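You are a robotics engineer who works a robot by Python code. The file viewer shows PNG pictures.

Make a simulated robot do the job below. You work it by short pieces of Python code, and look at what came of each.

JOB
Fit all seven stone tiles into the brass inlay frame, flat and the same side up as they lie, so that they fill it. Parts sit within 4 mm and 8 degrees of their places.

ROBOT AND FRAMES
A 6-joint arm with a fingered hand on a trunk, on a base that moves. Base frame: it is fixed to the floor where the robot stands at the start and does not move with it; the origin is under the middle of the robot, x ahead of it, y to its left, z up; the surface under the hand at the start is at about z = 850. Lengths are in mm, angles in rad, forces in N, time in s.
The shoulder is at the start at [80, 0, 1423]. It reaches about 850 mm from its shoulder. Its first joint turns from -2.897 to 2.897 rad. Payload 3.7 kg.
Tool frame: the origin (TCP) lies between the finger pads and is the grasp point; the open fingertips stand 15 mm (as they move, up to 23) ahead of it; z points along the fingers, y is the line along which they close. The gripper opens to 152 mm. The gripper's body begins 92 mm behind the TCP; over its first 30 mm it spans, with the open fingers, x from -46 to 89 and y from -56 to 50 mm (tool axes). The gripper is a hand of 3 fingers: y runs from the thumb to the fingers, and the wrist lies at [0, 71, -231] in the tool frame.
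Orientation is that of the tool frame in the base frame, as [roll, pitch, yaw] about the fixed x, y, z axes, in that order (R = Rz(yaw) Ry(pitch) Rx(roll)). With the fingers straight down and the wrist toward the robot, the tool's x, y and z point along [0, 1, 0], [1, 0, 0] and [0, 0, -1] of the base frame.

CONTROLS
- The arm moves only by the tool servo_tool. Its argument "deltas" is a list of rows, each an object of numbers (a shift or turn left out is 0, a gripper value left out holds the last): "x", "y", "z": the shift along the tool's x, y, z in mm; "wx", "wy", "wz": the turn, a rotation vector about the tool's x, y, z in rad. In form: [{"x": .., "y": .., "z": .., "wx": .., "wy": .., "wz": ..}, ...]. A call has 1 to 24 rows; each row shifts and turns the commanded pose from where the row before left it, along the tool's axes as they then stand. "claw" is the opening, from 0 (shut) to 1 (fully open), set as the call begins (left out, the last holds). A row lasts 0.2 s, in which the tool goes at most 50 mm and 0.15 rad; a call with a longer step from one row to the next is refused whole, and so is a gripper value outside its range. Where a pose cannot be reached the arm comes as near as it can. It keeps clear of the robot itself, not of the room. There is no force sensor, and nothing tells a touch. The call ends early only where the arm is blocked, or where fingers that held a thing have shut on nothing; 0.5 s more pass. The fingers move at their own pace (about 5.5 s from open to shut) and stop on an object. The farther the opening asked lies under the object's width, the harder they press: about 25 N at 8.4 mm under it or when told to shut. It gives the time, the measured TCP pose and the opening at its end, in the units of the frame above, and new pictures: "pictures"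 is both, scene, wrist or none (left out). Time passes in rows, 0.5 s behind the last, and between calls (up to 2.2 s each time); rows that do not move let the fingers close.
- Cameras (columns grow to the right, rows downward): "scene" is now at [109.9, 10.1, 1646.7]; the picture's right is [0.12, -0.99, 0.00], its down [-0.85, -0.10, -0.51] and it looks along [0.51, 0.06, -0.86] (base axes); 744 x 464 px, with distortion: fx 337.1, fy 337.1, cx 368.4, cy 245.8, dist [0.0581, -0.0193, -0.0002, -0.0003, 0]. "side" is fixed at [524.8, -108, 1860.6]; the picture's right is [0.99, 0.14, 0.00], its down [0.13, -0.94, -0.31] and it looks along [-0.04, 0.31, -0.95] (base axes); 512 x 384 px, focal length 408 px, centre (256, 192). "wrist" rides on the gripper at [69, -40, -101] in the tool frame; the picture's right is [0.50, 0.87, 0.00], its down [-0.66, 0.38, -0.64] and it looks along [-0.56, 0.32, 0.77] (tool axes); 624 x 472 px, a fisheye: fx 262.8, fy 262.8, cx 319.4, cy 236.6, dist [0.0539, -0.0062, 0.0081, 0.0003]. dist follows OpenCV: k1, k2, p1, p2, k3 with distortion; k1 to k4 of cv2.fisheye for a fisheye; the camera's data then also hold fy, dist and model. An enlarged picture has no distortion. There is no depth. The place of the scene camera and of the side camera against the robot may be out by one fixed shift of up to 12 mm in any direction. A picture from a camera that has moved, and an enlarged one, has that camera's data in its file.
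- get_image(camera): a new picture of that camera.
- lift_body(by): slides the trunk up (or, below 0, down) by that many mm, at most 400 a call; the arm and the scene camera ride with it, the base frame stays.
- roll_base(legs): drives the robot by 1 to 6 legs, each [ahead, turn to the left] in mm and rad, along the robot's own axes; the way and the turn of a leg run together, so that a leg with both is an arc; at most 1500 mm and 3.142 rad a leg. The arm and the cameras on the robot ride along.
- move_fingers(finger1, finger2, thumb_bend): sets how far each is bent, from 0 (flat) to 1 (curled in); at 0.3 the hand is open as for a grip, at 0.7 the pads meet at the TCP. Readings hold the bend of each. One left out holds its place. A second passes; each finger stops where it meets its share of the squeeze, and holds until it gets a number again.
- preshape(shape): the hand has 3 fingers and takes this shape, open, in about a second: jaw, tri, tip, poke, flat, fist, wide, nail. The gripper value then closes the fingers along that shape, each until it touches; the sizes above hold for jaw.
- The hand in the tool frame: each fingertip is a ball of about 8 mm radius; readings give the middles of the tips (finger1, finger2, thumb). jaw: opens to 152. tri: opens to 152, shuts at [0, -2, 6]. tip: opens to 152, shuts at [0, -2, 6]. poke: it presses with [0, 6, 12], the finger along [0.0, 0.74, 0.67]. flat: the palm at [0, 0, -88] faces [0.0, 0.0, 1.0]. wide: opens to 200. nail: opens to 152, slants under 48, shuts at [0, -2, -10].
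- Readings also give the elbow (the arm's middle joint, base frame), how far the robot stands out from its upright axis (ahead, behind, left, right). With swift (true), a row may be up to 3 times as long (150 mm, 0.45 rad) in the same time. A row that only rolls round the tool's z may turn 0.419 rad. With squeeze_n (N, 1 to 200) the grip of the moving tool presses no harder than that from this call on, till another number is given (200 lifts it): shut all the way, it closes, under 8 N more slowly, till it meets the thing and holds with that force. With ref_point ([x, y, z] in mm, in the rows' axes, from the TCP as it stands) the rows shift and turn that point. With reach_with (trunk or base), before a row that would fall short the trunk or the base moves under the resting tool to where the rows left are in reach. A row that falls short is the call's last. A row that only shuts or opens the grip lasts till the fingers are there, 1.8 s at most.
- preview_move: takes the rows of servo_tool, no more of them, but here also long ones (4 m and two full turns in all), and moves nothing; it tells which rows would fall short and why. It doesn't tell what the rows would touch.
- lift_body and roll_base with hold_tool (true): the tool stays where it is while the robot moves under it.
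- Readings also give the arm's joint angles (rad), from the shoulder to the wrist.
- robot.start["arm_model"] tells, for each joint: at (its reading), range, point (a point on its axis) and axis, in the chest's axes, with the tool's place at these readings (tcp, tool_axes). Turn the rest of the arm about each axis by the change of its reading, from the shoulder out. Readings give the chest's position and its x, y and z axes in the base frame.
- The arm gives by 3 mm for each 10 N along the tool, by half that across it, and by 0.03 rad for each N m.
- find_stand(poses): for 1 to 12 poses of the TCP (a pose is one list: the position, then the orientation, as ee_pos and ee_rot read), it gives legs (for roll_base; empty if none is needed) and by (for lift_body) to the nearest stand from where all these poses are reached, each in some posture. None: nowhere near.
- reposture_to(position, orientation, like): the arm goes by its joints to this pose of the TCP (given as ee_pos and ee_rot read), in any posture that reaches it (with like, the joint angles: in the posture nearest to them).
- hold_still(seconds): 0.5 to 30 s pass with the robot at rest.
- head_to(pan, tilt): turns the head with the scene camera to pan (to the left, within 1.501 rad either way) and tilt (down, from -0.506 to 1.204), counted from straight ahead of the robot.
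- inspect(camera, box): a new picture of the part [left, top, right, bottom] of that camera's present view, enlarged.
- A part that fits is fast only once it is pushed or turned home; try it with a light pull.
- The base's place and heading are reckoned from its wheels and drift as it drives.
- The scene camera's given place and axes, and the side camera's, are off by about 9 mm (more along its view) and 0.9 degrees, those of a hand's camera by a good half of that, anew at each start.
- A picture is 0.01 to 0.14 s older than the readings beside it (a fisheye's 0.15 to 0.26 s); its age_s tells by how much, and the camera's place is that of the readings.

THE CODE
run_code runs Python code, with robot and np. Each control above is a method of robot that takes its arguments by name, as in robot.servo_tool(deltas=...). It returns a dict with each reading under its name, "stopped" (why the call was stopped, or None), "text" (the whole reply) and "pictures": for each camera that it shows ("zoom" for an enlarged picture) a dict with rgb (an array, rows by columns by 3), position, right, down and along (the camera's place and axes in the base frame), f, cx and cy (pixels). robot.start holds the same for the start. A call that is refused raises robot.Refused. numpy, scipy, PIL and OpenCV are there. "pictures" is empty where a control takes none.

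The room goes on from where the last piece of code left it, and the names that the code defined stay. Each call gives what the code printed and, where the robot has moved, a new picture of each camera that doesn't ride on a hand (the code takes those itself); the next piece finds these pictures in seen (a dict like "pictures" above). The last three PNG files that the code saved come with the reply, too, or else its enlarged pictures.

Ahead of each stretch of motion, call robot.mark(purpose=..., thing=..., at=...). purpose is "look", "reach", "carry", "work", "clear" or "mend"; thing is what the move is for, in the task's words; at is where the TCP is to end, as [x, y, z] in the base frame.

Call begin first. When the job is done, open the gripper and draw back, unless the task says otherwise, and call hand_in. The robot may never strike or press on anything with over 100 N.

Request:
begin()

```text
The code runs in /workdir/runs/start0.
t: 0.0
ee_pos: [337.5, 496.2, 1089.9]
ee_rot: [3.141, 0.0, 1.572]
finger_gap: 151.8
shape: jaw
bend: [0.3, 0.3, 0.3]
fingertips: [[73.5, 42.4, 6.4], [-73.5, 42.4, 6.2], [-1.1, -83.8, 5.6]]
joint angles: [-0.986, 1.196, 0.0, 0.469, 0.634, -2.011, 1.161]
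elbow: [261.2, 275.1, 1331.6]
trunk travel left (down, up): [-784.0, 56.0]
robot x, y, heading: [-0.4, 2.1, -0.005]
stands out: [468.0, 268.0, 591.0, 304.0]
chest position: [-0.1, -0.0, 1424.1]
chest axes: [[1.0, 0.0, 0.0], [0.0, 1.0, -0.0002], [0.0, 0.0002, 1.0]]
head pan, tilt: [0.122, 1.03]
at 0 s; pictures: scene, side
```

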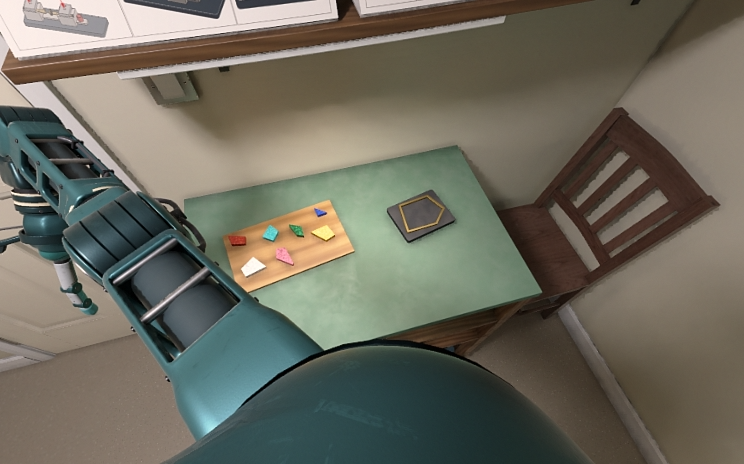

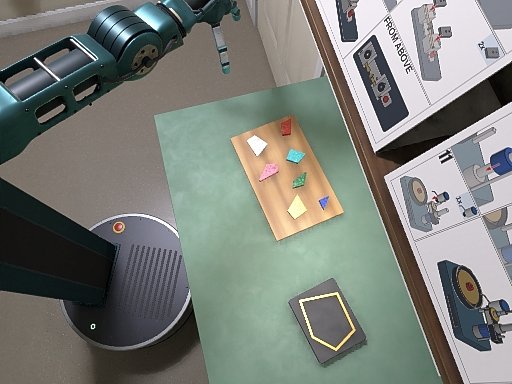

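```python
import json
print({k:(v if k not in('pictures','text') else '...') for k,v in robot.start.items()})
from PIL import Image
for k,p in robot.start['pictures'].items():
    print(k,{a:b for a,b in p.items() if a!='rgb'})
Z={}
Z['side_t']=robot.inspect(camera='side',box=[235,110,345,230])['pictures']['zoom']
Z['side_f']=robot.inspect(camera='side',box=[282,274,374,370])['pictures']['zoom']
Z['sc_t']=robot.inspect(camera='scene',box=[220,195,360,295])['pictures']['zoom']
Z['sc_f']=robot.inspect(camera='scene',box=[380,180,464,248])['pictures']['zoom']
for k,p in Z.items():
    print(k,p['rgb'].shape,{a:b for a,b in p.items() if a!='rgb'})
    Image.fromarray(p['rgb']).save(k+'.png')
```

```text
{'stopped': None, 'text': '...', 't': 0.0, 'ee_pos': [337.5, 496.2, 1089.9], 'ee_rot': [3.141, 0.0, 1.572], 'finger_gap': 151.8, 'shape': 'jaw', 'bend': [0.3, 0.3, 0.3], 'fingertips': [[73.5, 42.4, 6.4], [-73.5, 42.4, 6.2], [-1.1, -83.8, 5.6]], 'joint angles': [-0.986, 1.196, 0.0, 0.469, 0.634, -2.011, 1.161], 'elbow': [261.2, 275.1, 1331.6], 'trunk travel left (down, up)': [-784.0, 56.0], 'robot x, y, heading': [-0.4, 2.1, -0.005], 'stands out': [468.0, 268.0, 591.0, 304.0], 'chest position': [-0.1, -0.0, 1424.1], 'chest axes': [[1.0, 0.0, 0.0], [0.0, 1.0, -0.0002], [0.0, 0.0002, 1.0]], 'head pan, tilt': [0.122, 1.03], 'pictures': '...', 'arm_model': {'at': [-0.98594, 1.19485, 0.0, 0.47019, 0.63373, -2.0101, 1.16099], 'range': [[-2.86234, 2.86234], [-1.15192, 2.16421], [0.0, 0.0], [0.03491, 2.56563], [-2.86234, 2.86234], [-2.00713, 0.95993], [-3.00197, 3.00197]], 'point': [[80.0, -0.3, 98.3], [80.0, -0.3, 0.1], [132.6, 79.2, -37.5], [262.3, 275.2, -92.6], [310.2, 347.5, -119.6], [408.0, 495.2, -102.9], [363.0, 495.2, -156.5]], 'axis': [[0.0, 0.0002, -1.0], [0.8338, -0.552,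 -0.0001], [0.0, 0.0, 0.0], [0.8338, -0.552, -0.0001], [0.5496, 0.8301, 0.0942], [0.7027, -0.3983, -0.5896], [-0.6427, 0.0001, -0.7661]], 'slides': [False, False, False, False, False, False, False], 'tcp': [337.3, 495.2, -333.5], 'tool_axes': [[0.0, 1.0, 0.0002], [1.0, 0.0, 0.0001], [0.0001, 0.0002, -1.0]]}}
scene {'position': array([ 109.9,   10.1, 1646.7]), 'right': array([ 1.214e-01, -9.926e-01,  2.000e-04]), 'down': array([-0.8511, -0.1042, -0.5146]), 'along': array([ 0.5108,  0.0623, -0.8574]), 'f': 337.1, 'cx': 368.4, 'cy': 245.8, 'fy': 337.1, 'dist': array([ 0.0581, -0.0193, -0.0002, -0.0003,  0.    ]), 'model': 'radial', 'age_s': 0.039}
wrist {'position': array([ 296.8,  564.4, 1190.9]), 'right': array([ 0.8656,  0.5006, -0.0012]), 'down': array([ 0.3842, -0.6629,  0.6426]), 'along': array([ 0.3209, -0.5567, -0.7662]), 'f': 262.8, 'cx': 319.4, 'cy': 236.6, 'fy': 262.8, 'dist': array([ 0.0539, -0.0062,  0.0081,  0.0003]), 'model': 'fisheye', 'age_s': 0.208}
side {'position': array([ 524.8, -108. , 1860.6]), 'right': array([0.9901, 0.1403, 0.    ]), 'down': array([ 0.1332, -0.9401, -0.3138]), 'along': array([-0.044 ,  0.3107, -0.9495]), 'f': 407.5, 'cx': 256.0, 'cy': 192.0, 'age_s': 0.039}
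side_t (384, 512, 3) {'position': array([ 524.8, -108. , 1860.6]), 'right': array([0.9901, 0.1403, 0.    ]), 'down': array([ 0.1332, -0.9401, -0.3138]), 'along': array([-0.044 ,  0.3107, -0.9495]), 'f': 1304.1, 'cx': 147.2, 'cy': 262.4, 'age_s': 0.039}
side_f (384, 512, 3) {'position': array([ 524.8, -108. , 1860.6]), 'right': array([0.9901, 0.1403, 0.    ]), 'down': array([ 0.1332, -0.9401, -0.3138]), 'along': array([-0.044 ,  0.3107, -0.9495]), 'f': 1630.2, 'cx': -32.0, 'cy': -328.0, 'age_s': 0.039}
sc_t (462, 744, 3) {'position': array([ 109.9,   10.1, 1646.7]), 'right': array([ 1.214e-01, -9.926e-01,  2.000e-04]), 'down': array([-0.8511, -0.1042, -0.5146]), 'along': array([ 0.5108,  0.0623, -0.8574]), 'f': 1559.3, 'cx': 730.7, 'cy': 234.5, 'age_s': 0.039}
sc_f (462, 744, 3) {'position': array([ 109.9,   10.1, 1646.7]), 'right': array([ 1.214e-01, -9.926e-01,  2.000e-04]), 'down': array([-0.8511, -0.1042, -0.5146]), 'along': array([ 0.5108,  0.0623, -0.8574]), 'f': 2294.7, 'cx': 8.5, 'cy': 446.9, 'age_s': 0.039}
at 0 s; pictures: side_f.png, sc_t.png, sc_f.png
```

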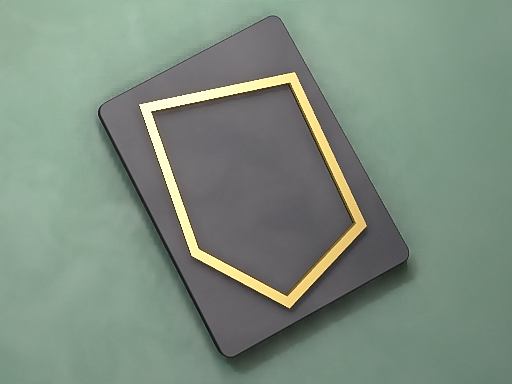

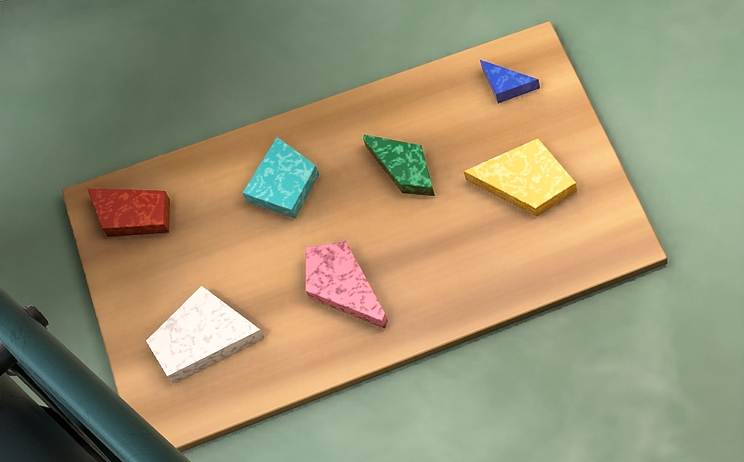

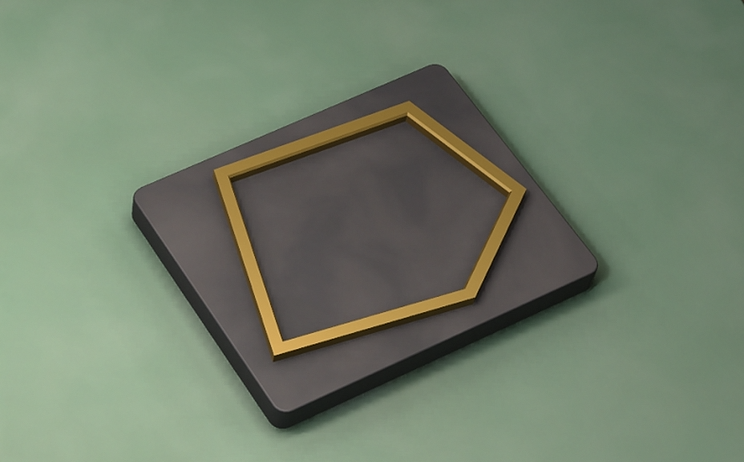

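```python
Image.fromarray(Z['side_t']['rgb']).resize((1024,768),Image.LANCZOS).save('a.png')
Image.fromarray(robot.start['pictures']['wrist']['rgb']).save('b.png')
r=robot.inspect(camera='scene',box=[240,225,300,285]);p=r['pictures']['zoom'];print(r['text']);print(p['rgb'].shape,p['f'])
Image.fromarray(p['rgb']).save('c.png')
```

```text
7.72 times; it has an f, cx and cy of its own
(462, 744, 3) 2602.4
at 0 s; pictures: a.png, b.png, c.png
```

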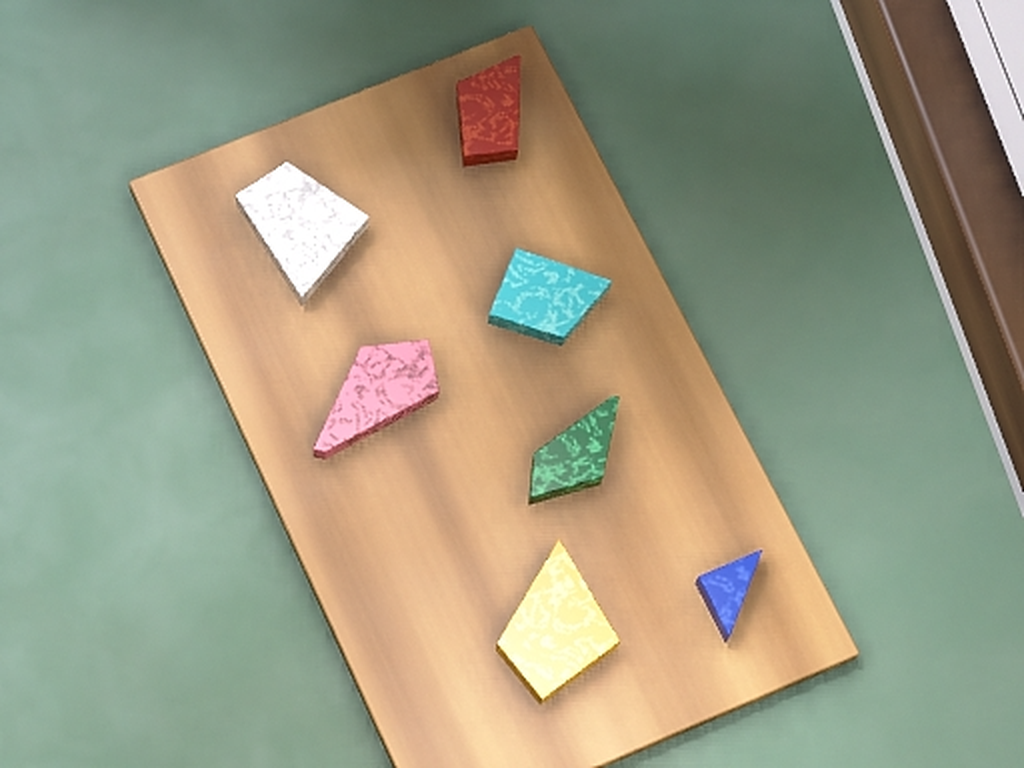

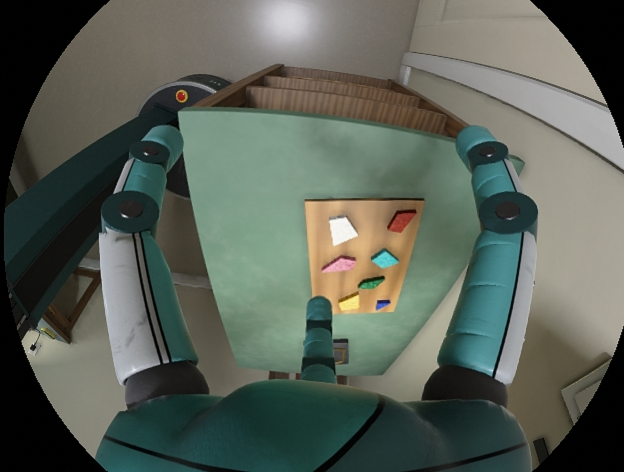

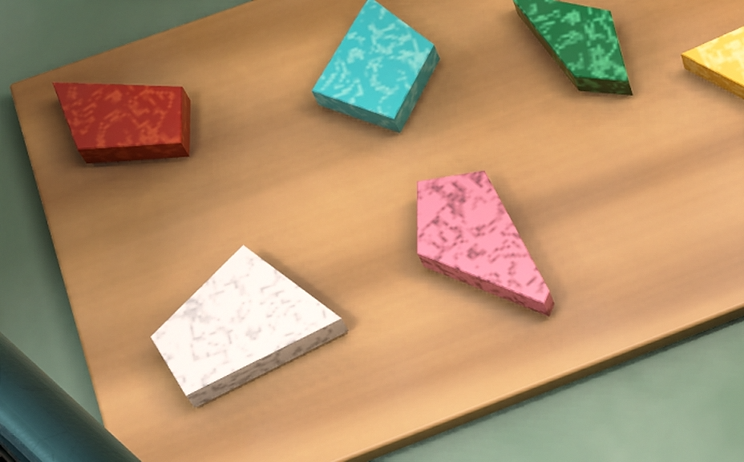

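```python
import cv2, pickle
from scipy.spatial.transform import Rotation as Rot
names=['red','white','cyan','pink','green','yellow','blue']
def ray(p,uv):
    uv=np.atleast_2d(np.array(uv,float))
    x=(uv[:,0]-p['cx'])/p['f'];y=(uv[:,1]-p['cy'])/p.get('fy',p['f'])
    if p.get('model')=='fisheye':
        K=np.array([[p['f'],0,p['cx']],[0,p['fy'],p['cy']],[0,0,1.]])
        td=np.hypot(x,y);t=td.copy();k=p['dist']
        for _ in range(20): t=td/(1+k[0]*t**2+k[1]*t**4+k[2]*t**6+k[3]*t**8)
        s=np.sin(t)/np.maximum(td,1e-9)
        d=np.stack([x*s,y*s,np.cos(t)],1)
    else:
        if p.get('model')=='radial':
            K=np.array([[p['f'],0,p['cx']],[0,p['fy'],p['cy']],[0,0,1.]])
            u=cv2.undistortPoints(uv.reshape(-1,1,2),K,p['dist']).reshape(-1,2);x,y=u.T
        d=np.stack([x,y,np.ones_like(x)],1)
    d=d@np.array([p['right'],p['down'],p['along']])
    return d/np.linalg.norm(d,axis=1)[:,None]
def onz(p,uv,z):
    d=ray(p,uv);t=(z-p['position'][2])/d[:,2]
    return p['position']+d*t[:,None]
def proj(p,X):
    X=np.atleast_2d(np.array(X,float))
    c=(X-p['position'])@np.array([p['right'],p['down'],p['along']]).T
    if p.get('model')=='fisheye':
        r=np.hypot(c[:,0],c[:,1]);t=np.arctan2(r,c[:,2]);k=p['dist']
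        td=t*(1+k[0]*t**2+k[1]*t**4+k[2]*t**6+k[3]*t**8)
        x=c[:,0]/r*td;y=c[:,1]/r*td
    else:
        x=c[:,0]/c[:,2];y=c[:,1]/c[:,2]
        if p.get('model')=='radial':
            k=p['dist'];r2=x*x+y*y;s=1+k[0]*r2+k[1]*r2**2+k[4]*r2**3
            x,y=x*s+2*k[2]*x*y+k[3]*(r2+2*x*x),y*s+k[2]*(r2+2*y*y)+2*k[3]*x*y
    return np.stack([x*p['f']+p['cx'],y*p.get('fy',p['f'])+p['cy']],1)
c0=dict(red=(488,108),white=(300,222),cyan=(545,290),pink=(385,388),green=(577,455),yellow=(556,625),blue=(727,590))
C0={k:onz(Z['side_t'],np.array(v)/2,868)[0] for k,v in c0.items()}
print(C0)
S=robot.start['pictures']
T={}
for k in names:
    for cam,h in(('side',22),('scene',20),('wrist',26)):
        u,v=proj(S[cam],C0[k])[0]
        T[k,cam]=robot.inspect(camera=cam,box=[int(u-h),int(v-h),int(u+h),int(v+h)])['pictures']['zoom']
def sheet(ims,cols=4):
    h=max(i.shape[0] for i in ims);w=max(i.shape[1] for i in ims)
    rows=(len(ims)+cols-1)//cols
    o=np.zeros((h*rows,w*cols,3),np.uint8)
    for n,i in enumerate(ims): o[n//cols*h:n//cols*h+i.shape[0],n%cols*w:n%cols*w+i.shape[1]]=i
    return o
for cam in('side','scene','wrist'):
    ims=[]
    for k in names:
        im=T[k,cam]['rgb'];h,w=im.shape[:2];ims.append(im[:,(w-h)//2:(w+h)//2])
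    print(cam,h,w)
    Image.fromarray(sheet(ims)).save(cam+'_sheet.png')
```

```text
{'red': array([533.85761959, 412.21541552, 868.        ]), 'white': array([462.46761424, 348.73802957, 868.        ]), 'cyan': array([566.9704877 , 332.47343314, 868.        ]), 'pink': array([507.14715152, 280.17324702, 868.        ]), 'green': array([587.78080573, 262.27060124, 868.        ]), 'yellow': array([587.17409863, 189.97536016, 868.        ]), 'blue': array([652.89910964, 213.90317037, 868.        ])}
side 384 512
scene 462 744
wrist 624 624
at 0 s; pictures: side_sheet.png, scene_sheet.png
```

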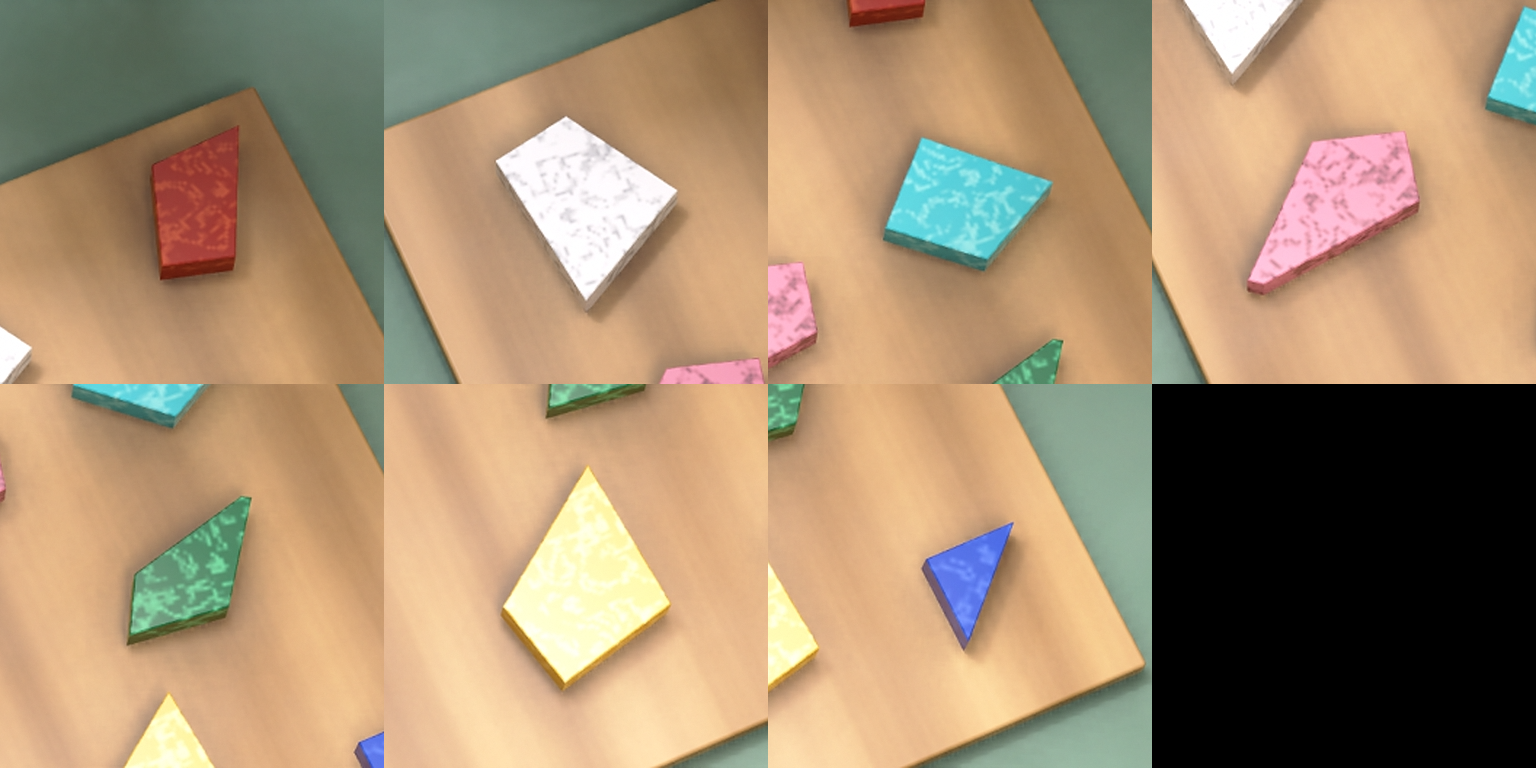

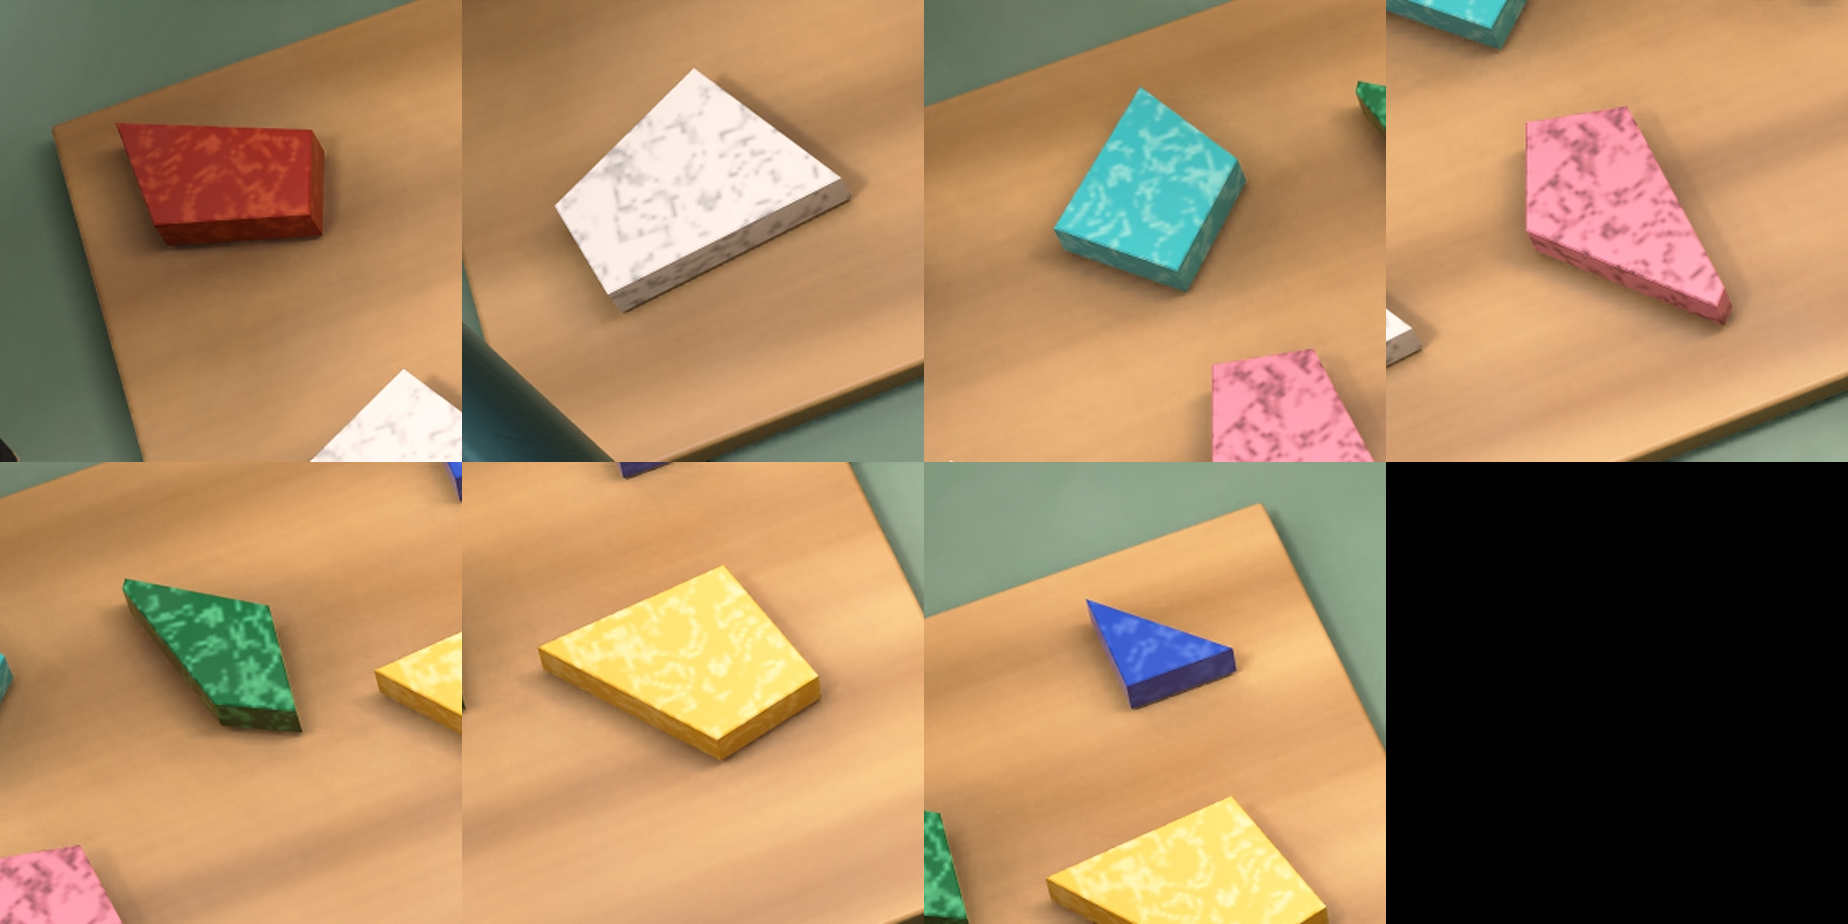

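View /workdir/runs/start0/wrist_sheet.png

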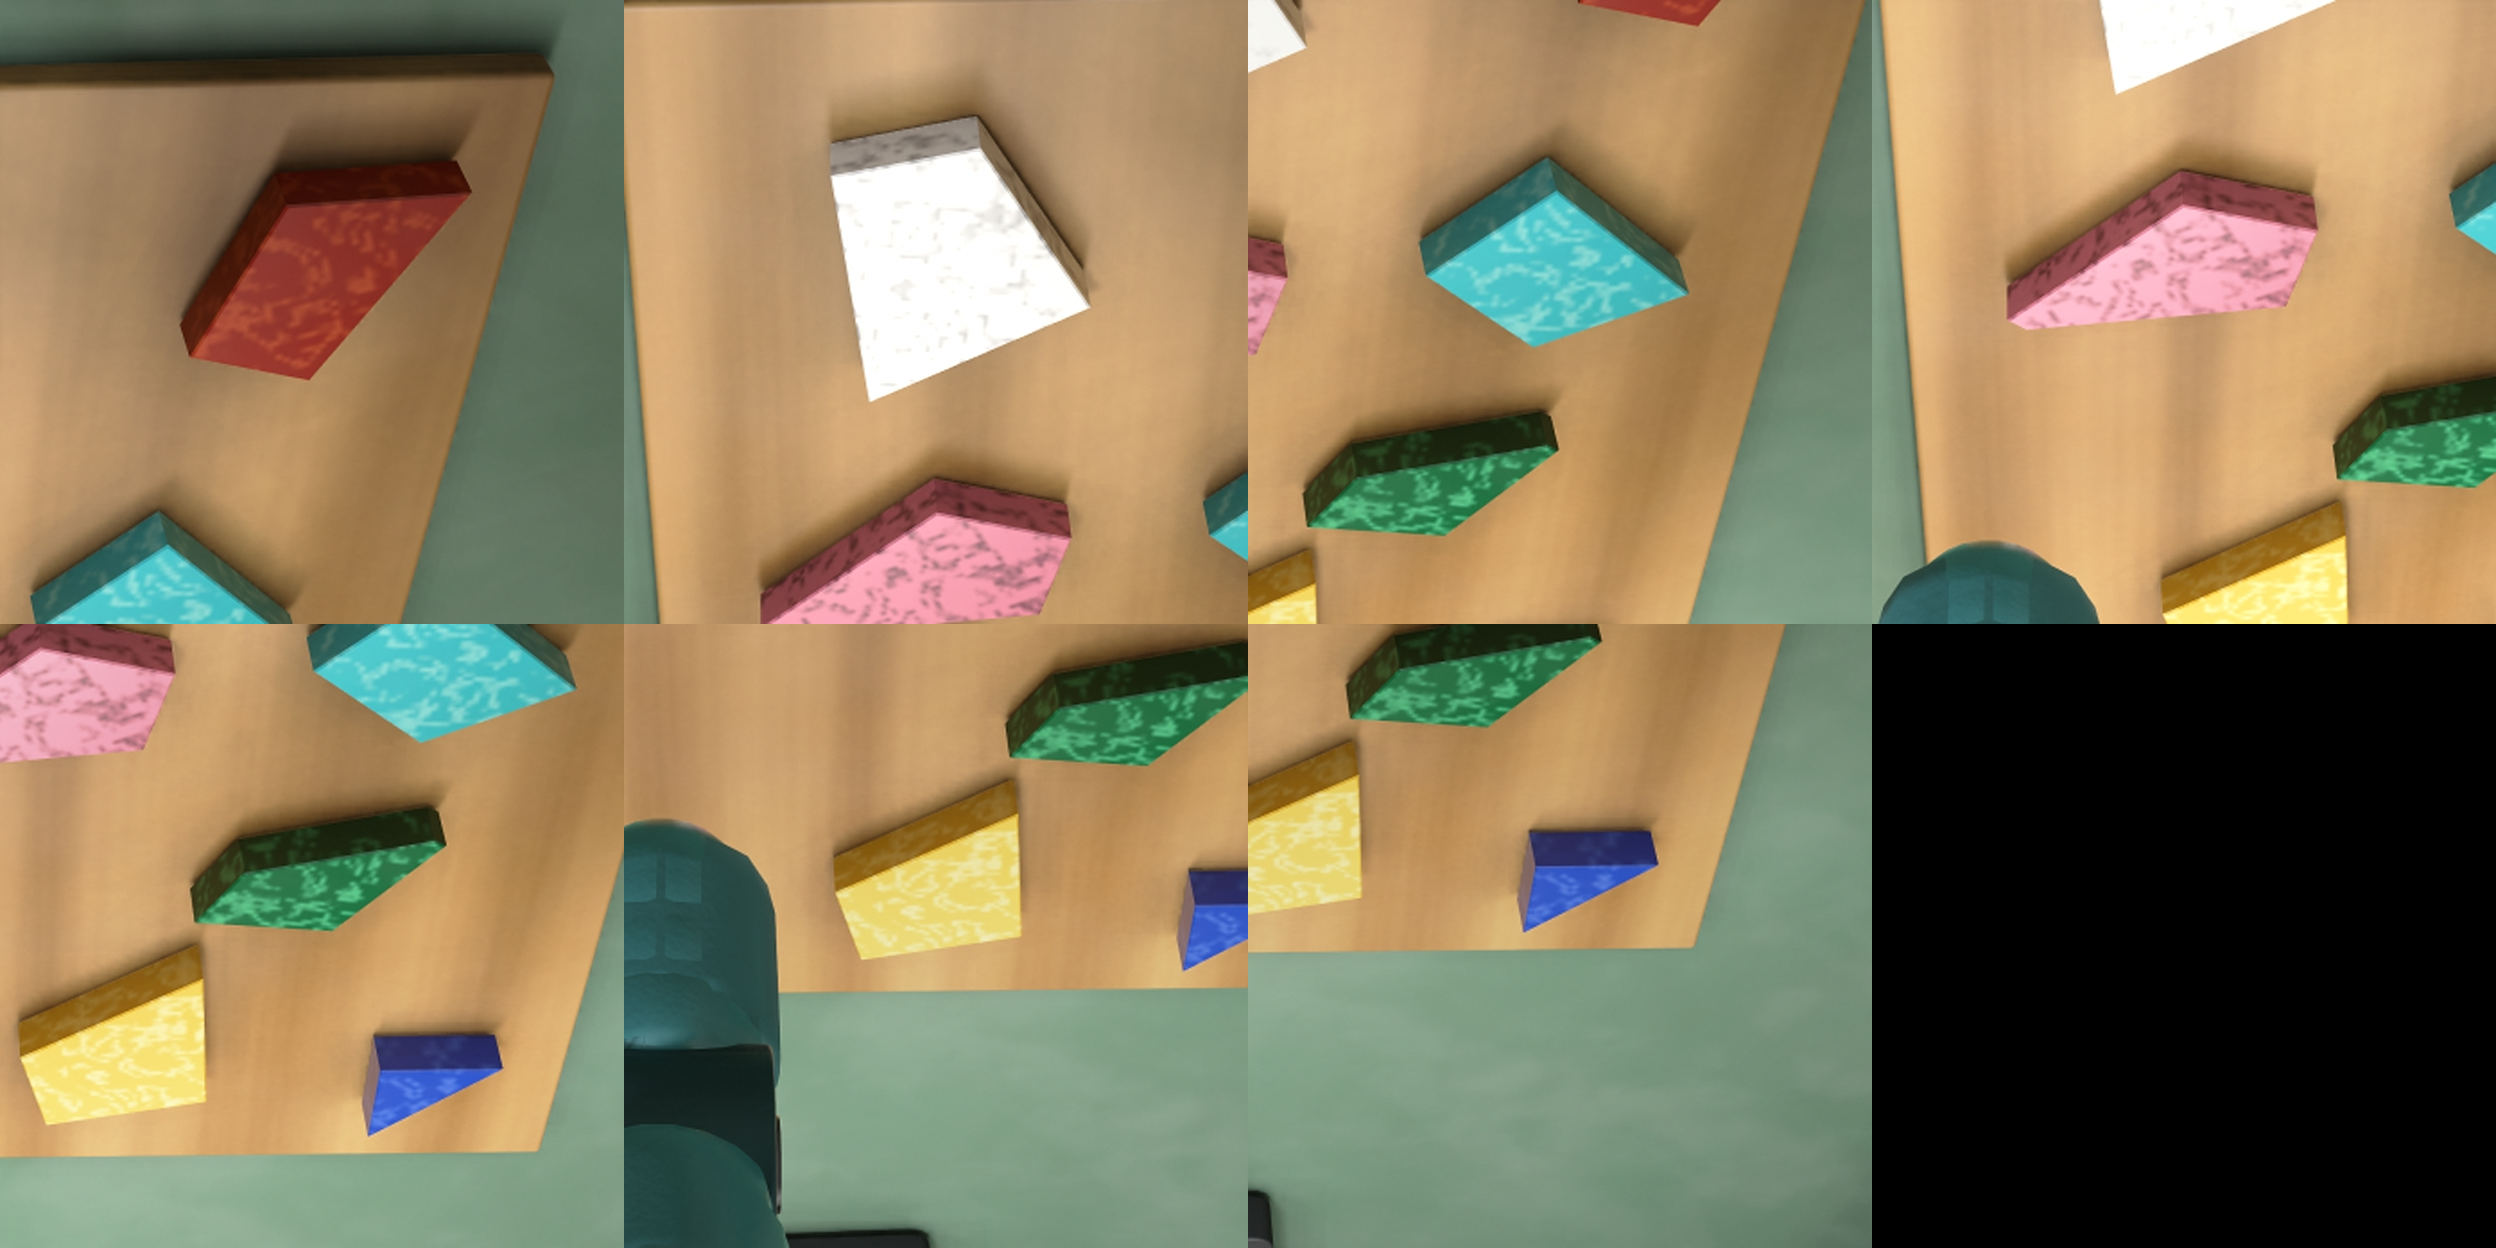

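```python
px={}
px['side']=dict(red=[(238,126),(153,166),(162,266),(235,258)],white=[(566,116),(497,161),(587,299),(677,191)],cyan=[(921,138),(886,228),(987,259),(1052,182)],
 pink=[(1405,131),(1312,141),(1248,284),(1261,287),(1419,200)],green=[(251,497),(243,496),(135,574),(129,636),(229,607)],yellow=[(588,466),(504,606),(566,682),(671,603)],blue=[(1013,522),(927,560),(968,642)])
px['scene']=dict(red=[(117,123),(155,225),(309,214),(312,130)],white=[(555,207),(609,294),(841,178),(694,68)],cyan=[(1055,229),(1178,269),(1238,159),(1140,88)],
 pink=[(1526,123),(1527,230),(1717,306),(1724,289),(1627,107)],green=[(125,579),(123,588),(217,705),(296,708),(269,605)],yellow=[(539,648),(719,739),(818,677),(724,565)],blue=[(1087,599),(1128,684),(1233,648)])
px['wrist']=dict(red=[(471,192),(287,207),(190,355),(309,380)],white=[(981,148),(831,176),(870,401),(1090,307)],cyan=[(1556,190),(1426,275),(1533,347),(1688,293)],
 pink=[(2317,229),(2184,205),(2007,320),(2026,330),(2286,305)],green=[(446,845),(440,840),(243,873),(195,921),(333,930)],yellow=[(1018,813),(836,892),(862,959),(1021,936)],blue=[(1658,864),(1535,866),(1524,932)])
UV={}
for cam in px:
    for n,k in enumerate(names):
        h,w=T[k,cam]['rgb'].shape[:2]
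        UV[k,cam]=np.array(px[cam][k],float)-[n%4*h,n//4*h]+[(w-h)//2,0]
def tri(ps,uvs):
    A=np.zeros((3,3));b=np.zeros(3);ds=[]
    for p,uv in zip(ps,uvs):
        d=ray(p,uv)[0];M=np.eye(3)-np.outer(d,d);A+=M;b+=M@p['position'];ds.append(M)
    X=np.linalg.solve(A,b)
    return X,[np.linalg.norm(M@(X-p['position'])) for M,p in zip(ds,ps)]
np.set_printoptions(precision=2,suppress=True,linewidth=160)
for k in names:
    for i in range(len(UV[k,'side'])):
        X,e=tri([T[k,c] for c in px],[UV[k,c][i] for c in px]);print(k,X,np.array(e))
print({a:b for a,b in T['red','wrist'].items() if a!='rgb'})
Z['w_f']=robot.inspect(camera='wrist',box=[315,332,360,372])['pictures']['zoom']
Z['side_f2']=robot.inspect(camera='side',box=[294,288,362,354])['pictures']['zoom']
Z['sc_f2']=robot.inspect(camera='scene',box=[394,190,450,238])['pictures']['zoom']
Image.fromarray(Z['w_f']['rgb']).save('a.png')
Image.fromarray(Z['side_f2']['rgb']).resize((1024,768),Image.LANCZOS).save('b.png')
Image.fromarray(Z['sc_f2']['rgb']).resize((1488,924),Image.LANCZOS).save('c.png')
```

```text
red [547.87 444.19 867.1 ] [ 4.98 10.68  6.78]
red [522.67 426.41 867.1 ] [ 4.54 10.04  6.59]
red [529.84 392.5  866.63] [ 4.49 10.24  6.74]
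red [552.17 398.66 866.56] [ 4.85 10.4   6.58]
white [455.66 379.4  867.13] [4.16 9.18 6.25]
white [436.6  361.26 866.95] [3.94 9.04 6.36]
white [470.79 319.23 866.28] [3.79 9.13 6.28]
white [493.32 359.15 866.66] [4.34 9.72 6.46]
cyan [556.39 353.39 866.13] [ 4.57 10.16  6.5 ]
cyan [549.19 322.05 866.  ] [ 4.31 10.11  6.65]
cyan [580.89 316.13 866.  ] [ 4.5  10.15  6.5 ]
cyan [597.76 344.33 866.09] [ 4.68 10.34  6.53]
pink [525.39 307.62 865.69] [4.11 9.68 6.43]
pink [498.08 300.27 866.05] [4.13 9.35 6.14]
pink [485.13 252.91 864.89] [4.24 9.15 5.97]
pink [489.48 252.42 865.2 ] [4.53 9.06 5.64]
pink [532.59 285.92 865.5 ] [4.21 9.58 6.23]
green [606.34 293.3  865.71] [ 4.59 10.21  6.46]
green [604.18 293.5  865.25] [ 4.78 10.05  6.19]
green [574.4  263.68 865.26] [4.12 9.75 6.38]
green [575.24 244.56 865.16] [ 4.69 10.35  6.58]
green [603.55 257.55 865.18] [ 4.55 10.13  6.43]
yellow [588.76 228.47 864.63] [4.39 9.75 6.2 ]
yellow [569.25 181.94 864.35] [4.17 9.48 6.12]
yellow [589.61 161.85 864.05] [4.13 9.27 5.95]
yellow [617.43 189.6  864.75] [4.4  9.86 6.29]
blue [670.47 235.85 865.03] [ 5.04 10.58  6.48]
blue [646.18 220.54 864.92] [ 4.69 10.56  6.71]
blue [660.59 197.32 864.68] [ 4.91 10.29  6.33]
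{'position': array([ 296.8,  564.4, 1190.9]), 'right': array([ 0.87,  0.5 , -0.  ]), 'down': array([ 0.38, -0.66,  0.64]), 'along': array([ 0.32, -0.56, -0.77]), 'f': 2327.8, 'cx': -431.0, 'cy': 411.4, 'age_s': 0.208}
at 0 s; pictures: a.png, b.png, c.png
```

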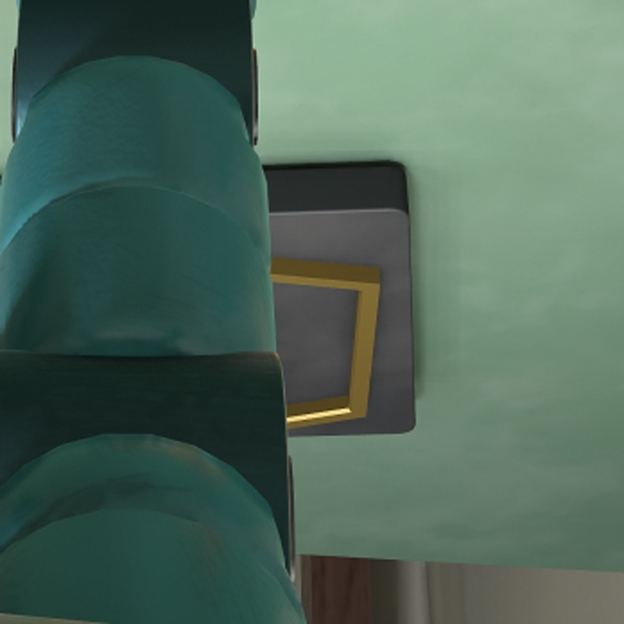

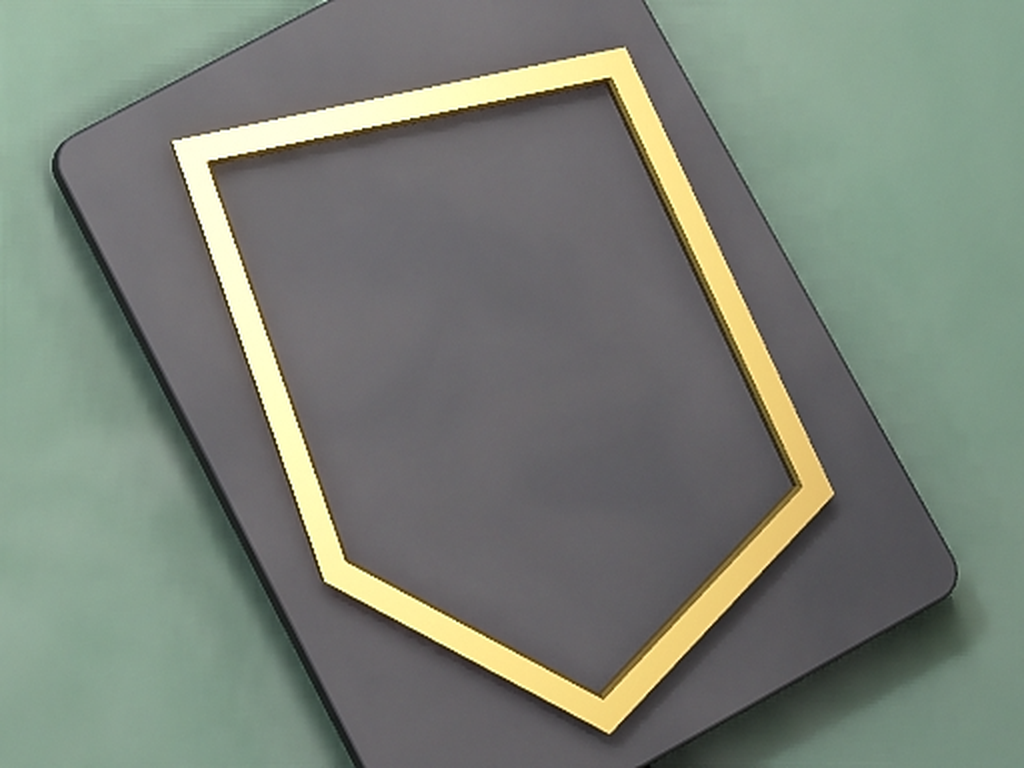

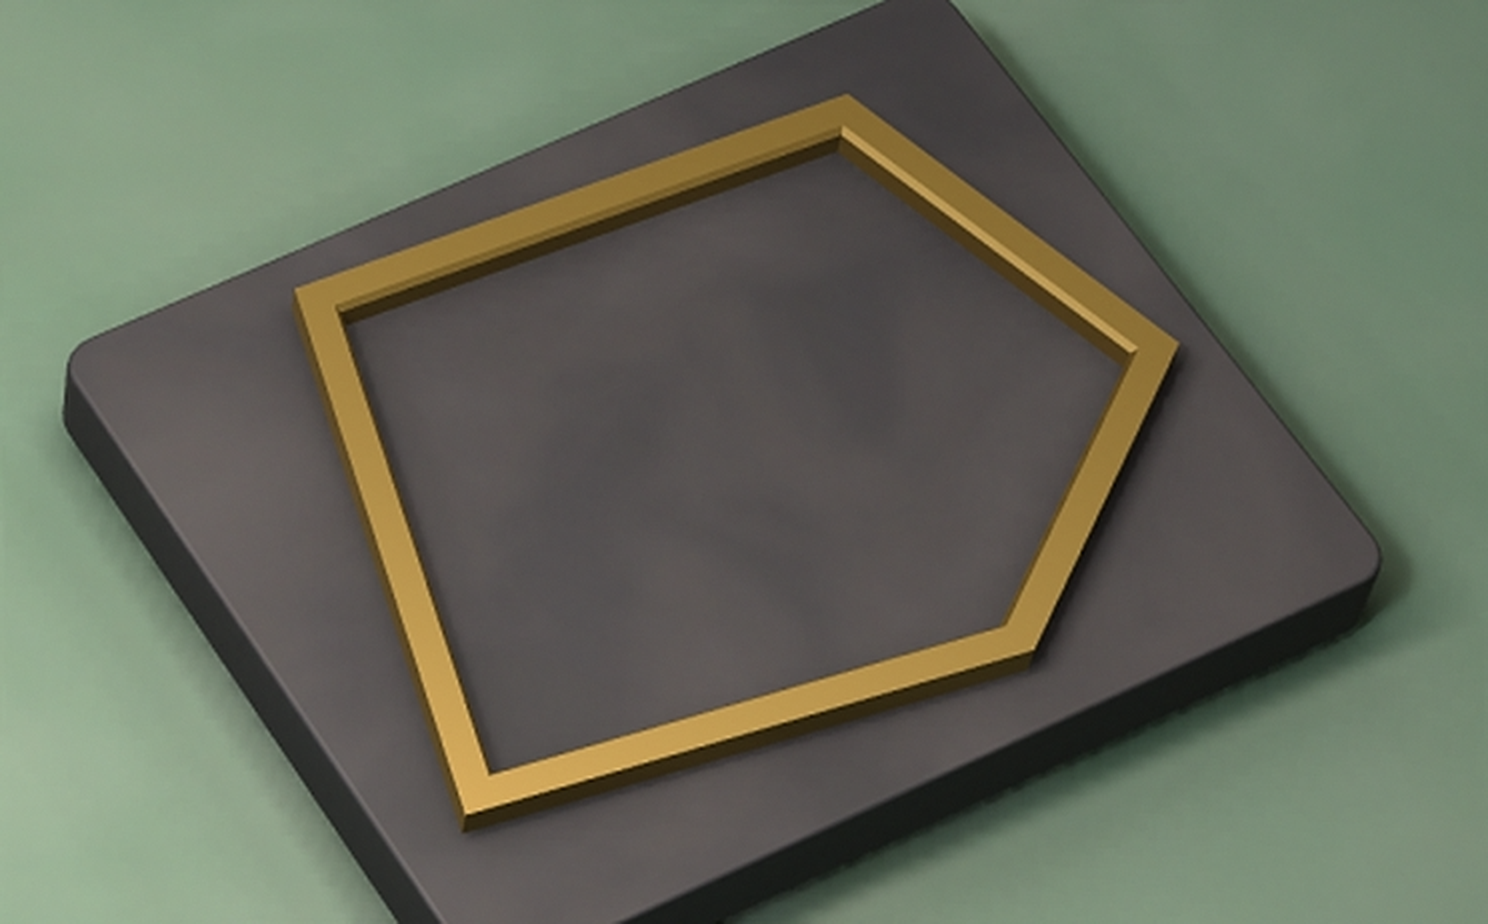

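```python
from scipy.optimize import least_squares
def Rm(rpy): return Rot.from_euler('xyz',rpy).as_matrix()
def corr(p,cam,c):
    # correction in the camera's own axes: shift (3), turn (3)
    A=np.array([p['right'],p['down'],p['along']]).T
    U,_,Vt=np.linalg.svd(A);A=U@Vt
    B=A@Rot.from_rotvec(c[3:6]).as_matrix()
    q={k:v for k,v in p.items()};q['position']=p['position']+A@c[:3];q['right'],q['down'],q['along']=B.T
    return q
obs=[] # pic, cam, obj, idx, level, uv
for k in names:
    for cam in px:
        for i,uv in enumerate(UV[k,cam]): obs.append((T[k,cam],cam,k,i,'top',uv))
def add(k,cam,i,uv):
    n=names.index(k);h,w=T[k,cam]['rgb'].shape[:2]
    obs.append((T[k,cam],cam,k,i,'bot',np.array(uv,float)-[n%4*h,n//4*h]+[(w-h)//2,0]))
add('red','scene',1,(167,246));add('red','scene',2,(322,236));add('red','scene',3,(324,151));add('white','scene',1,(623,313));add('white','scene',2,(850,199))
add('blue','scene',1,(1132,709));add('blue','scene',2,(1236,671));add('white','wrist',0,(977,115));add('white','wrist',1,(830,144));add('cyan','wrist',0,(1548,156));add('blue','wrist',0,(1650,830));add('blue','wrist',1,(1529,830))
add('pink','wrist',1,(2182,169));add('red','wrist',0,(457,161))
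for i,uv in enumerate([(625,46),(172,142),(324,581),(609,735),(835,493)]): obs.append((Z['side_f2'],'side','fo',i,'ftop',np.array(uv)/2))
for i,uv in enumerate([(295,290),(467,815),(1034,649),(1179,343),(848,93)]): obs.append((Z['sc_f2'],'scene','fo',i,'ftop',np.array(uv)/2))
obs.append((Z['w_f'],'wrist','fo',0,'ftop',np.array([381,283.])));obs.append((Z['w_f'],'wrist','fo',4,'ftop',np.array([366,416.])));obs.append((Z['w_f'],'wrist','fo',0,'fbot',np.array([379,267.])))
obs.append((Z['sc_f2'],'scene','fo',1,'fbot',np.array([464,833.])/2));obs.append((Z['sc_f2'],'scene','fo',2,'fbot',np.array([1030,665.])/2))
for i,uv in enumerate([(609,80),(209,162),(345,559),(603,695),(797,486)]): obs.append((Z['side_f2'],'side','fi',i,'fch',np.array(uv)/2))
for i,uv in [(0,(340,313)),(4,(841,135)),(3,(1131,353))]: obs.append((Z['sc_f2'],'scene','fi',i,'fch',np.array(uv)/2))
obs.append((Z['sc_f2'],'scene','fi',4,'fbot',np.array([838,152.])/2))
objs=names+['fo','fi'];nv={k:len(UV[k,'side']) for k in names};nv['fo']=nv['fi']=5
levels=['top','bot','ftop','fbot','fch'];cams=['side','scene','wrist']
def unpack(x):
    cc={c:x[6*i:6*i+6] for i,c in enumerate(cams)};L=dict(zip(levels,x[18:23]));o=23;P={}
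    for k in objs: P[k]=x[o:o+2*nv[k]].reshape(-1,2);o+=2*nv[k]
    return cc,L,P
x0=[0]*18+[866,858,866,862,865]
for k in objs:
    for i in range(nv[k]):
        o=[o for o in obs if o[2]==k and o[3]==i][0];x0+=list(onz(o[0],o[5],866)[0,:2])
def res(x):
    cc,L,P=unpack(x);r=[]
    for p,cam,k,i,l,uv in obs: r+=list((proj(corr(p,cam,cc[cam]),[*P[k][i],L[l]])[0]-uv)/0.8)
    for c in cams:
        s=0.55 if c=='wrist' else 1
        r+=list(cc[c][:3]/(np.array([5,5,7])*s if c=='wrist' else np.array([7,7,9])))+list(cc[c][3:]/(0.009*s))
    return np.array(r)
sol=least_squares(res,np.array(x0,float),x_scale='jac');cc,L,P=unpack(sol.x)
print(np.sqrt(np.mean(sol.fun**2)),L)
for c in cams: print(c,cc[c][:3],np.degrees(cc[c][3:]))
def area(p): return 0.5*np.sum(p[:,0]*np.roll(p[:,1],-1)-p[:,1]*np.roll(p[:,0],-1))
def desc(p):
    e=np.roll(p,-1,0)-p;l=np.linalg.norm(e,axis=1);a=np.degrees(np.arctan2(e[:,1],e[:,0]));ang=180-((a-np.roll(a,1))%360)
    return l,ang,a
for k in objs:
    l,ang,a=desc(P[k]);print(k,'area %.0f'%area(P[k]),'len',l,'ang',ang,'dir',a);print(P[k].tolist())
print(sum(area(P[k]) for k in names))
```

```text
0.7818911263847378 {'top': np.float64(865.8401320068234), 'bot': np.float64(856.1760964652779), 'ftop': np.float64(868.1234599365603), 'fbot': np.float64(863.4121366058216), 'fch': np.float64(866.9618962858615)}
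side [ 0.84  3.65 -2.8 ] [ 0.18 -0.16 -0.21]
scene [-3.82  2.72  3.82] [-0.62  0.26 -0.59]
wrist [ 0.04  0.28 -0.69] [-0.57 -0.35 -0.1 ]
red area 1013 len [30.89 34.81 23.14 45.68] ang [ 60.1  113.23  85.98 100.69] dir [-144.81  -78.04   15.98   95.29]
[[541.859826738181, 441.41072060320465], [516.6128716499086, 423.60671462121985], [523.8243992126144, 389.55619810324134], [546.0693679556986, 395.92482986631825]]
white area 1686 len [26.47 53.87 45.93 42.5 ] ang [107.9   94.74  68.52  88.85] dir [-136.07  -50.8    60.68  151.83]
[[450.21888334728044, 376.1650459990375], [431.15424310397265, 357.7985899309166], [465.1972539678135, 316.05202750189943], [487.68831035701925, 356.0978853886886]]
cyan area 1172 len [32.25 32.13 32.78 42.05] ang [ 90.49  87.53 110.13  71.84] dir [-102.8   -10.33   59.53  167.69]
[[550.4231958887406, 350.68154330198587], [543.2757136112849, 319.22912043489293], [574.8841228592769, 313.4652078986615], [591.5032541536156, 341.7161342389667]]
pink area 1308 len [27.95 49.12  4.53 54.38 22.84] ang [ 93.19 120.79  80.58 135.87 109.57] dir [-164.63 -105.41   -5.99   38.14  108.57]
[[519.5633827759333, 304.70697820068676], [492.6117327443164, 297.2960736196093], [479.55919355394025, 249.94561708337736], [484.0667147643939, 249.47230305930103], [526.8363197680611, 283.0544723899233]]
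green area 835 len [ 2.28 42.06 19.01 30.94 35.8 ] ang [ 90.75 129.35 132.57  67.91 119.42] dir [ 174.81 -134.54  -87.11   24.98   85.56]
[[600.2020067068288, 290.79242074027115], [597.9323182756513, 290.9985854851811], [568.4271293889299, 261.0168965655685], [569.3853353416727, 242.031508051733], [597.4309421029972, 255.09683488765373]]
yellow area 1600 len [50.41 28.37 39.3  48.23] ang [ 59.04 112.13  90.43  98.39] dir [-112.4   -44.54   45.03  126.64]
[[582.7000065378068, 226.01763514722222], [563.4874989997164, 179.4131923684002], [583.7096099560355, 159.5158481204826], [611.4832339186388, 187.3178975180706]]
blue area 392 len [28.71 27.34 39.65] ang [43.6  90.01 46.39] dir [-147.86  -57.87   75.74]
[[664.0801647467591, 233.75530236503573], [639.7708507751973, 218.48497212999004], [654.3120371439154, 195.32848854408618]]
fo area 10729 len [94.97 88.36 61.09 65.   93.71] ang [101.28  83.26 135.53 109.53 110.4 ] dir [-160.27  -63.54  -19.07   51.4   121.  ]
[[705.0080121291307, -3.720788571679061], [615.6115683452563, -35.77950645674452], [654.9881165048702, -114.88024746562527], [712.7249870797658, -134.83792302598815], [753.2760518326759, -84.04072436820547]]
fi area 8541 len [83.58 79.72 55.35 56.47 84.75] ang [101.47  83.42 134.59 109.62 110.9 ] dir [-160.61  -64.03  -18.62   51.76  120.86]
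[[702.4459022043777, -10.816326408768772], [623.60615128267, -38.57141978983379], [658.5218388474692, -110.24364792041457], [710.9728027557491, -127.91456838331256], [745.9231039508693, -83.56551896522187]]
8007.833764441537
at 0 s; pictures: none, as the robot has not moved
```

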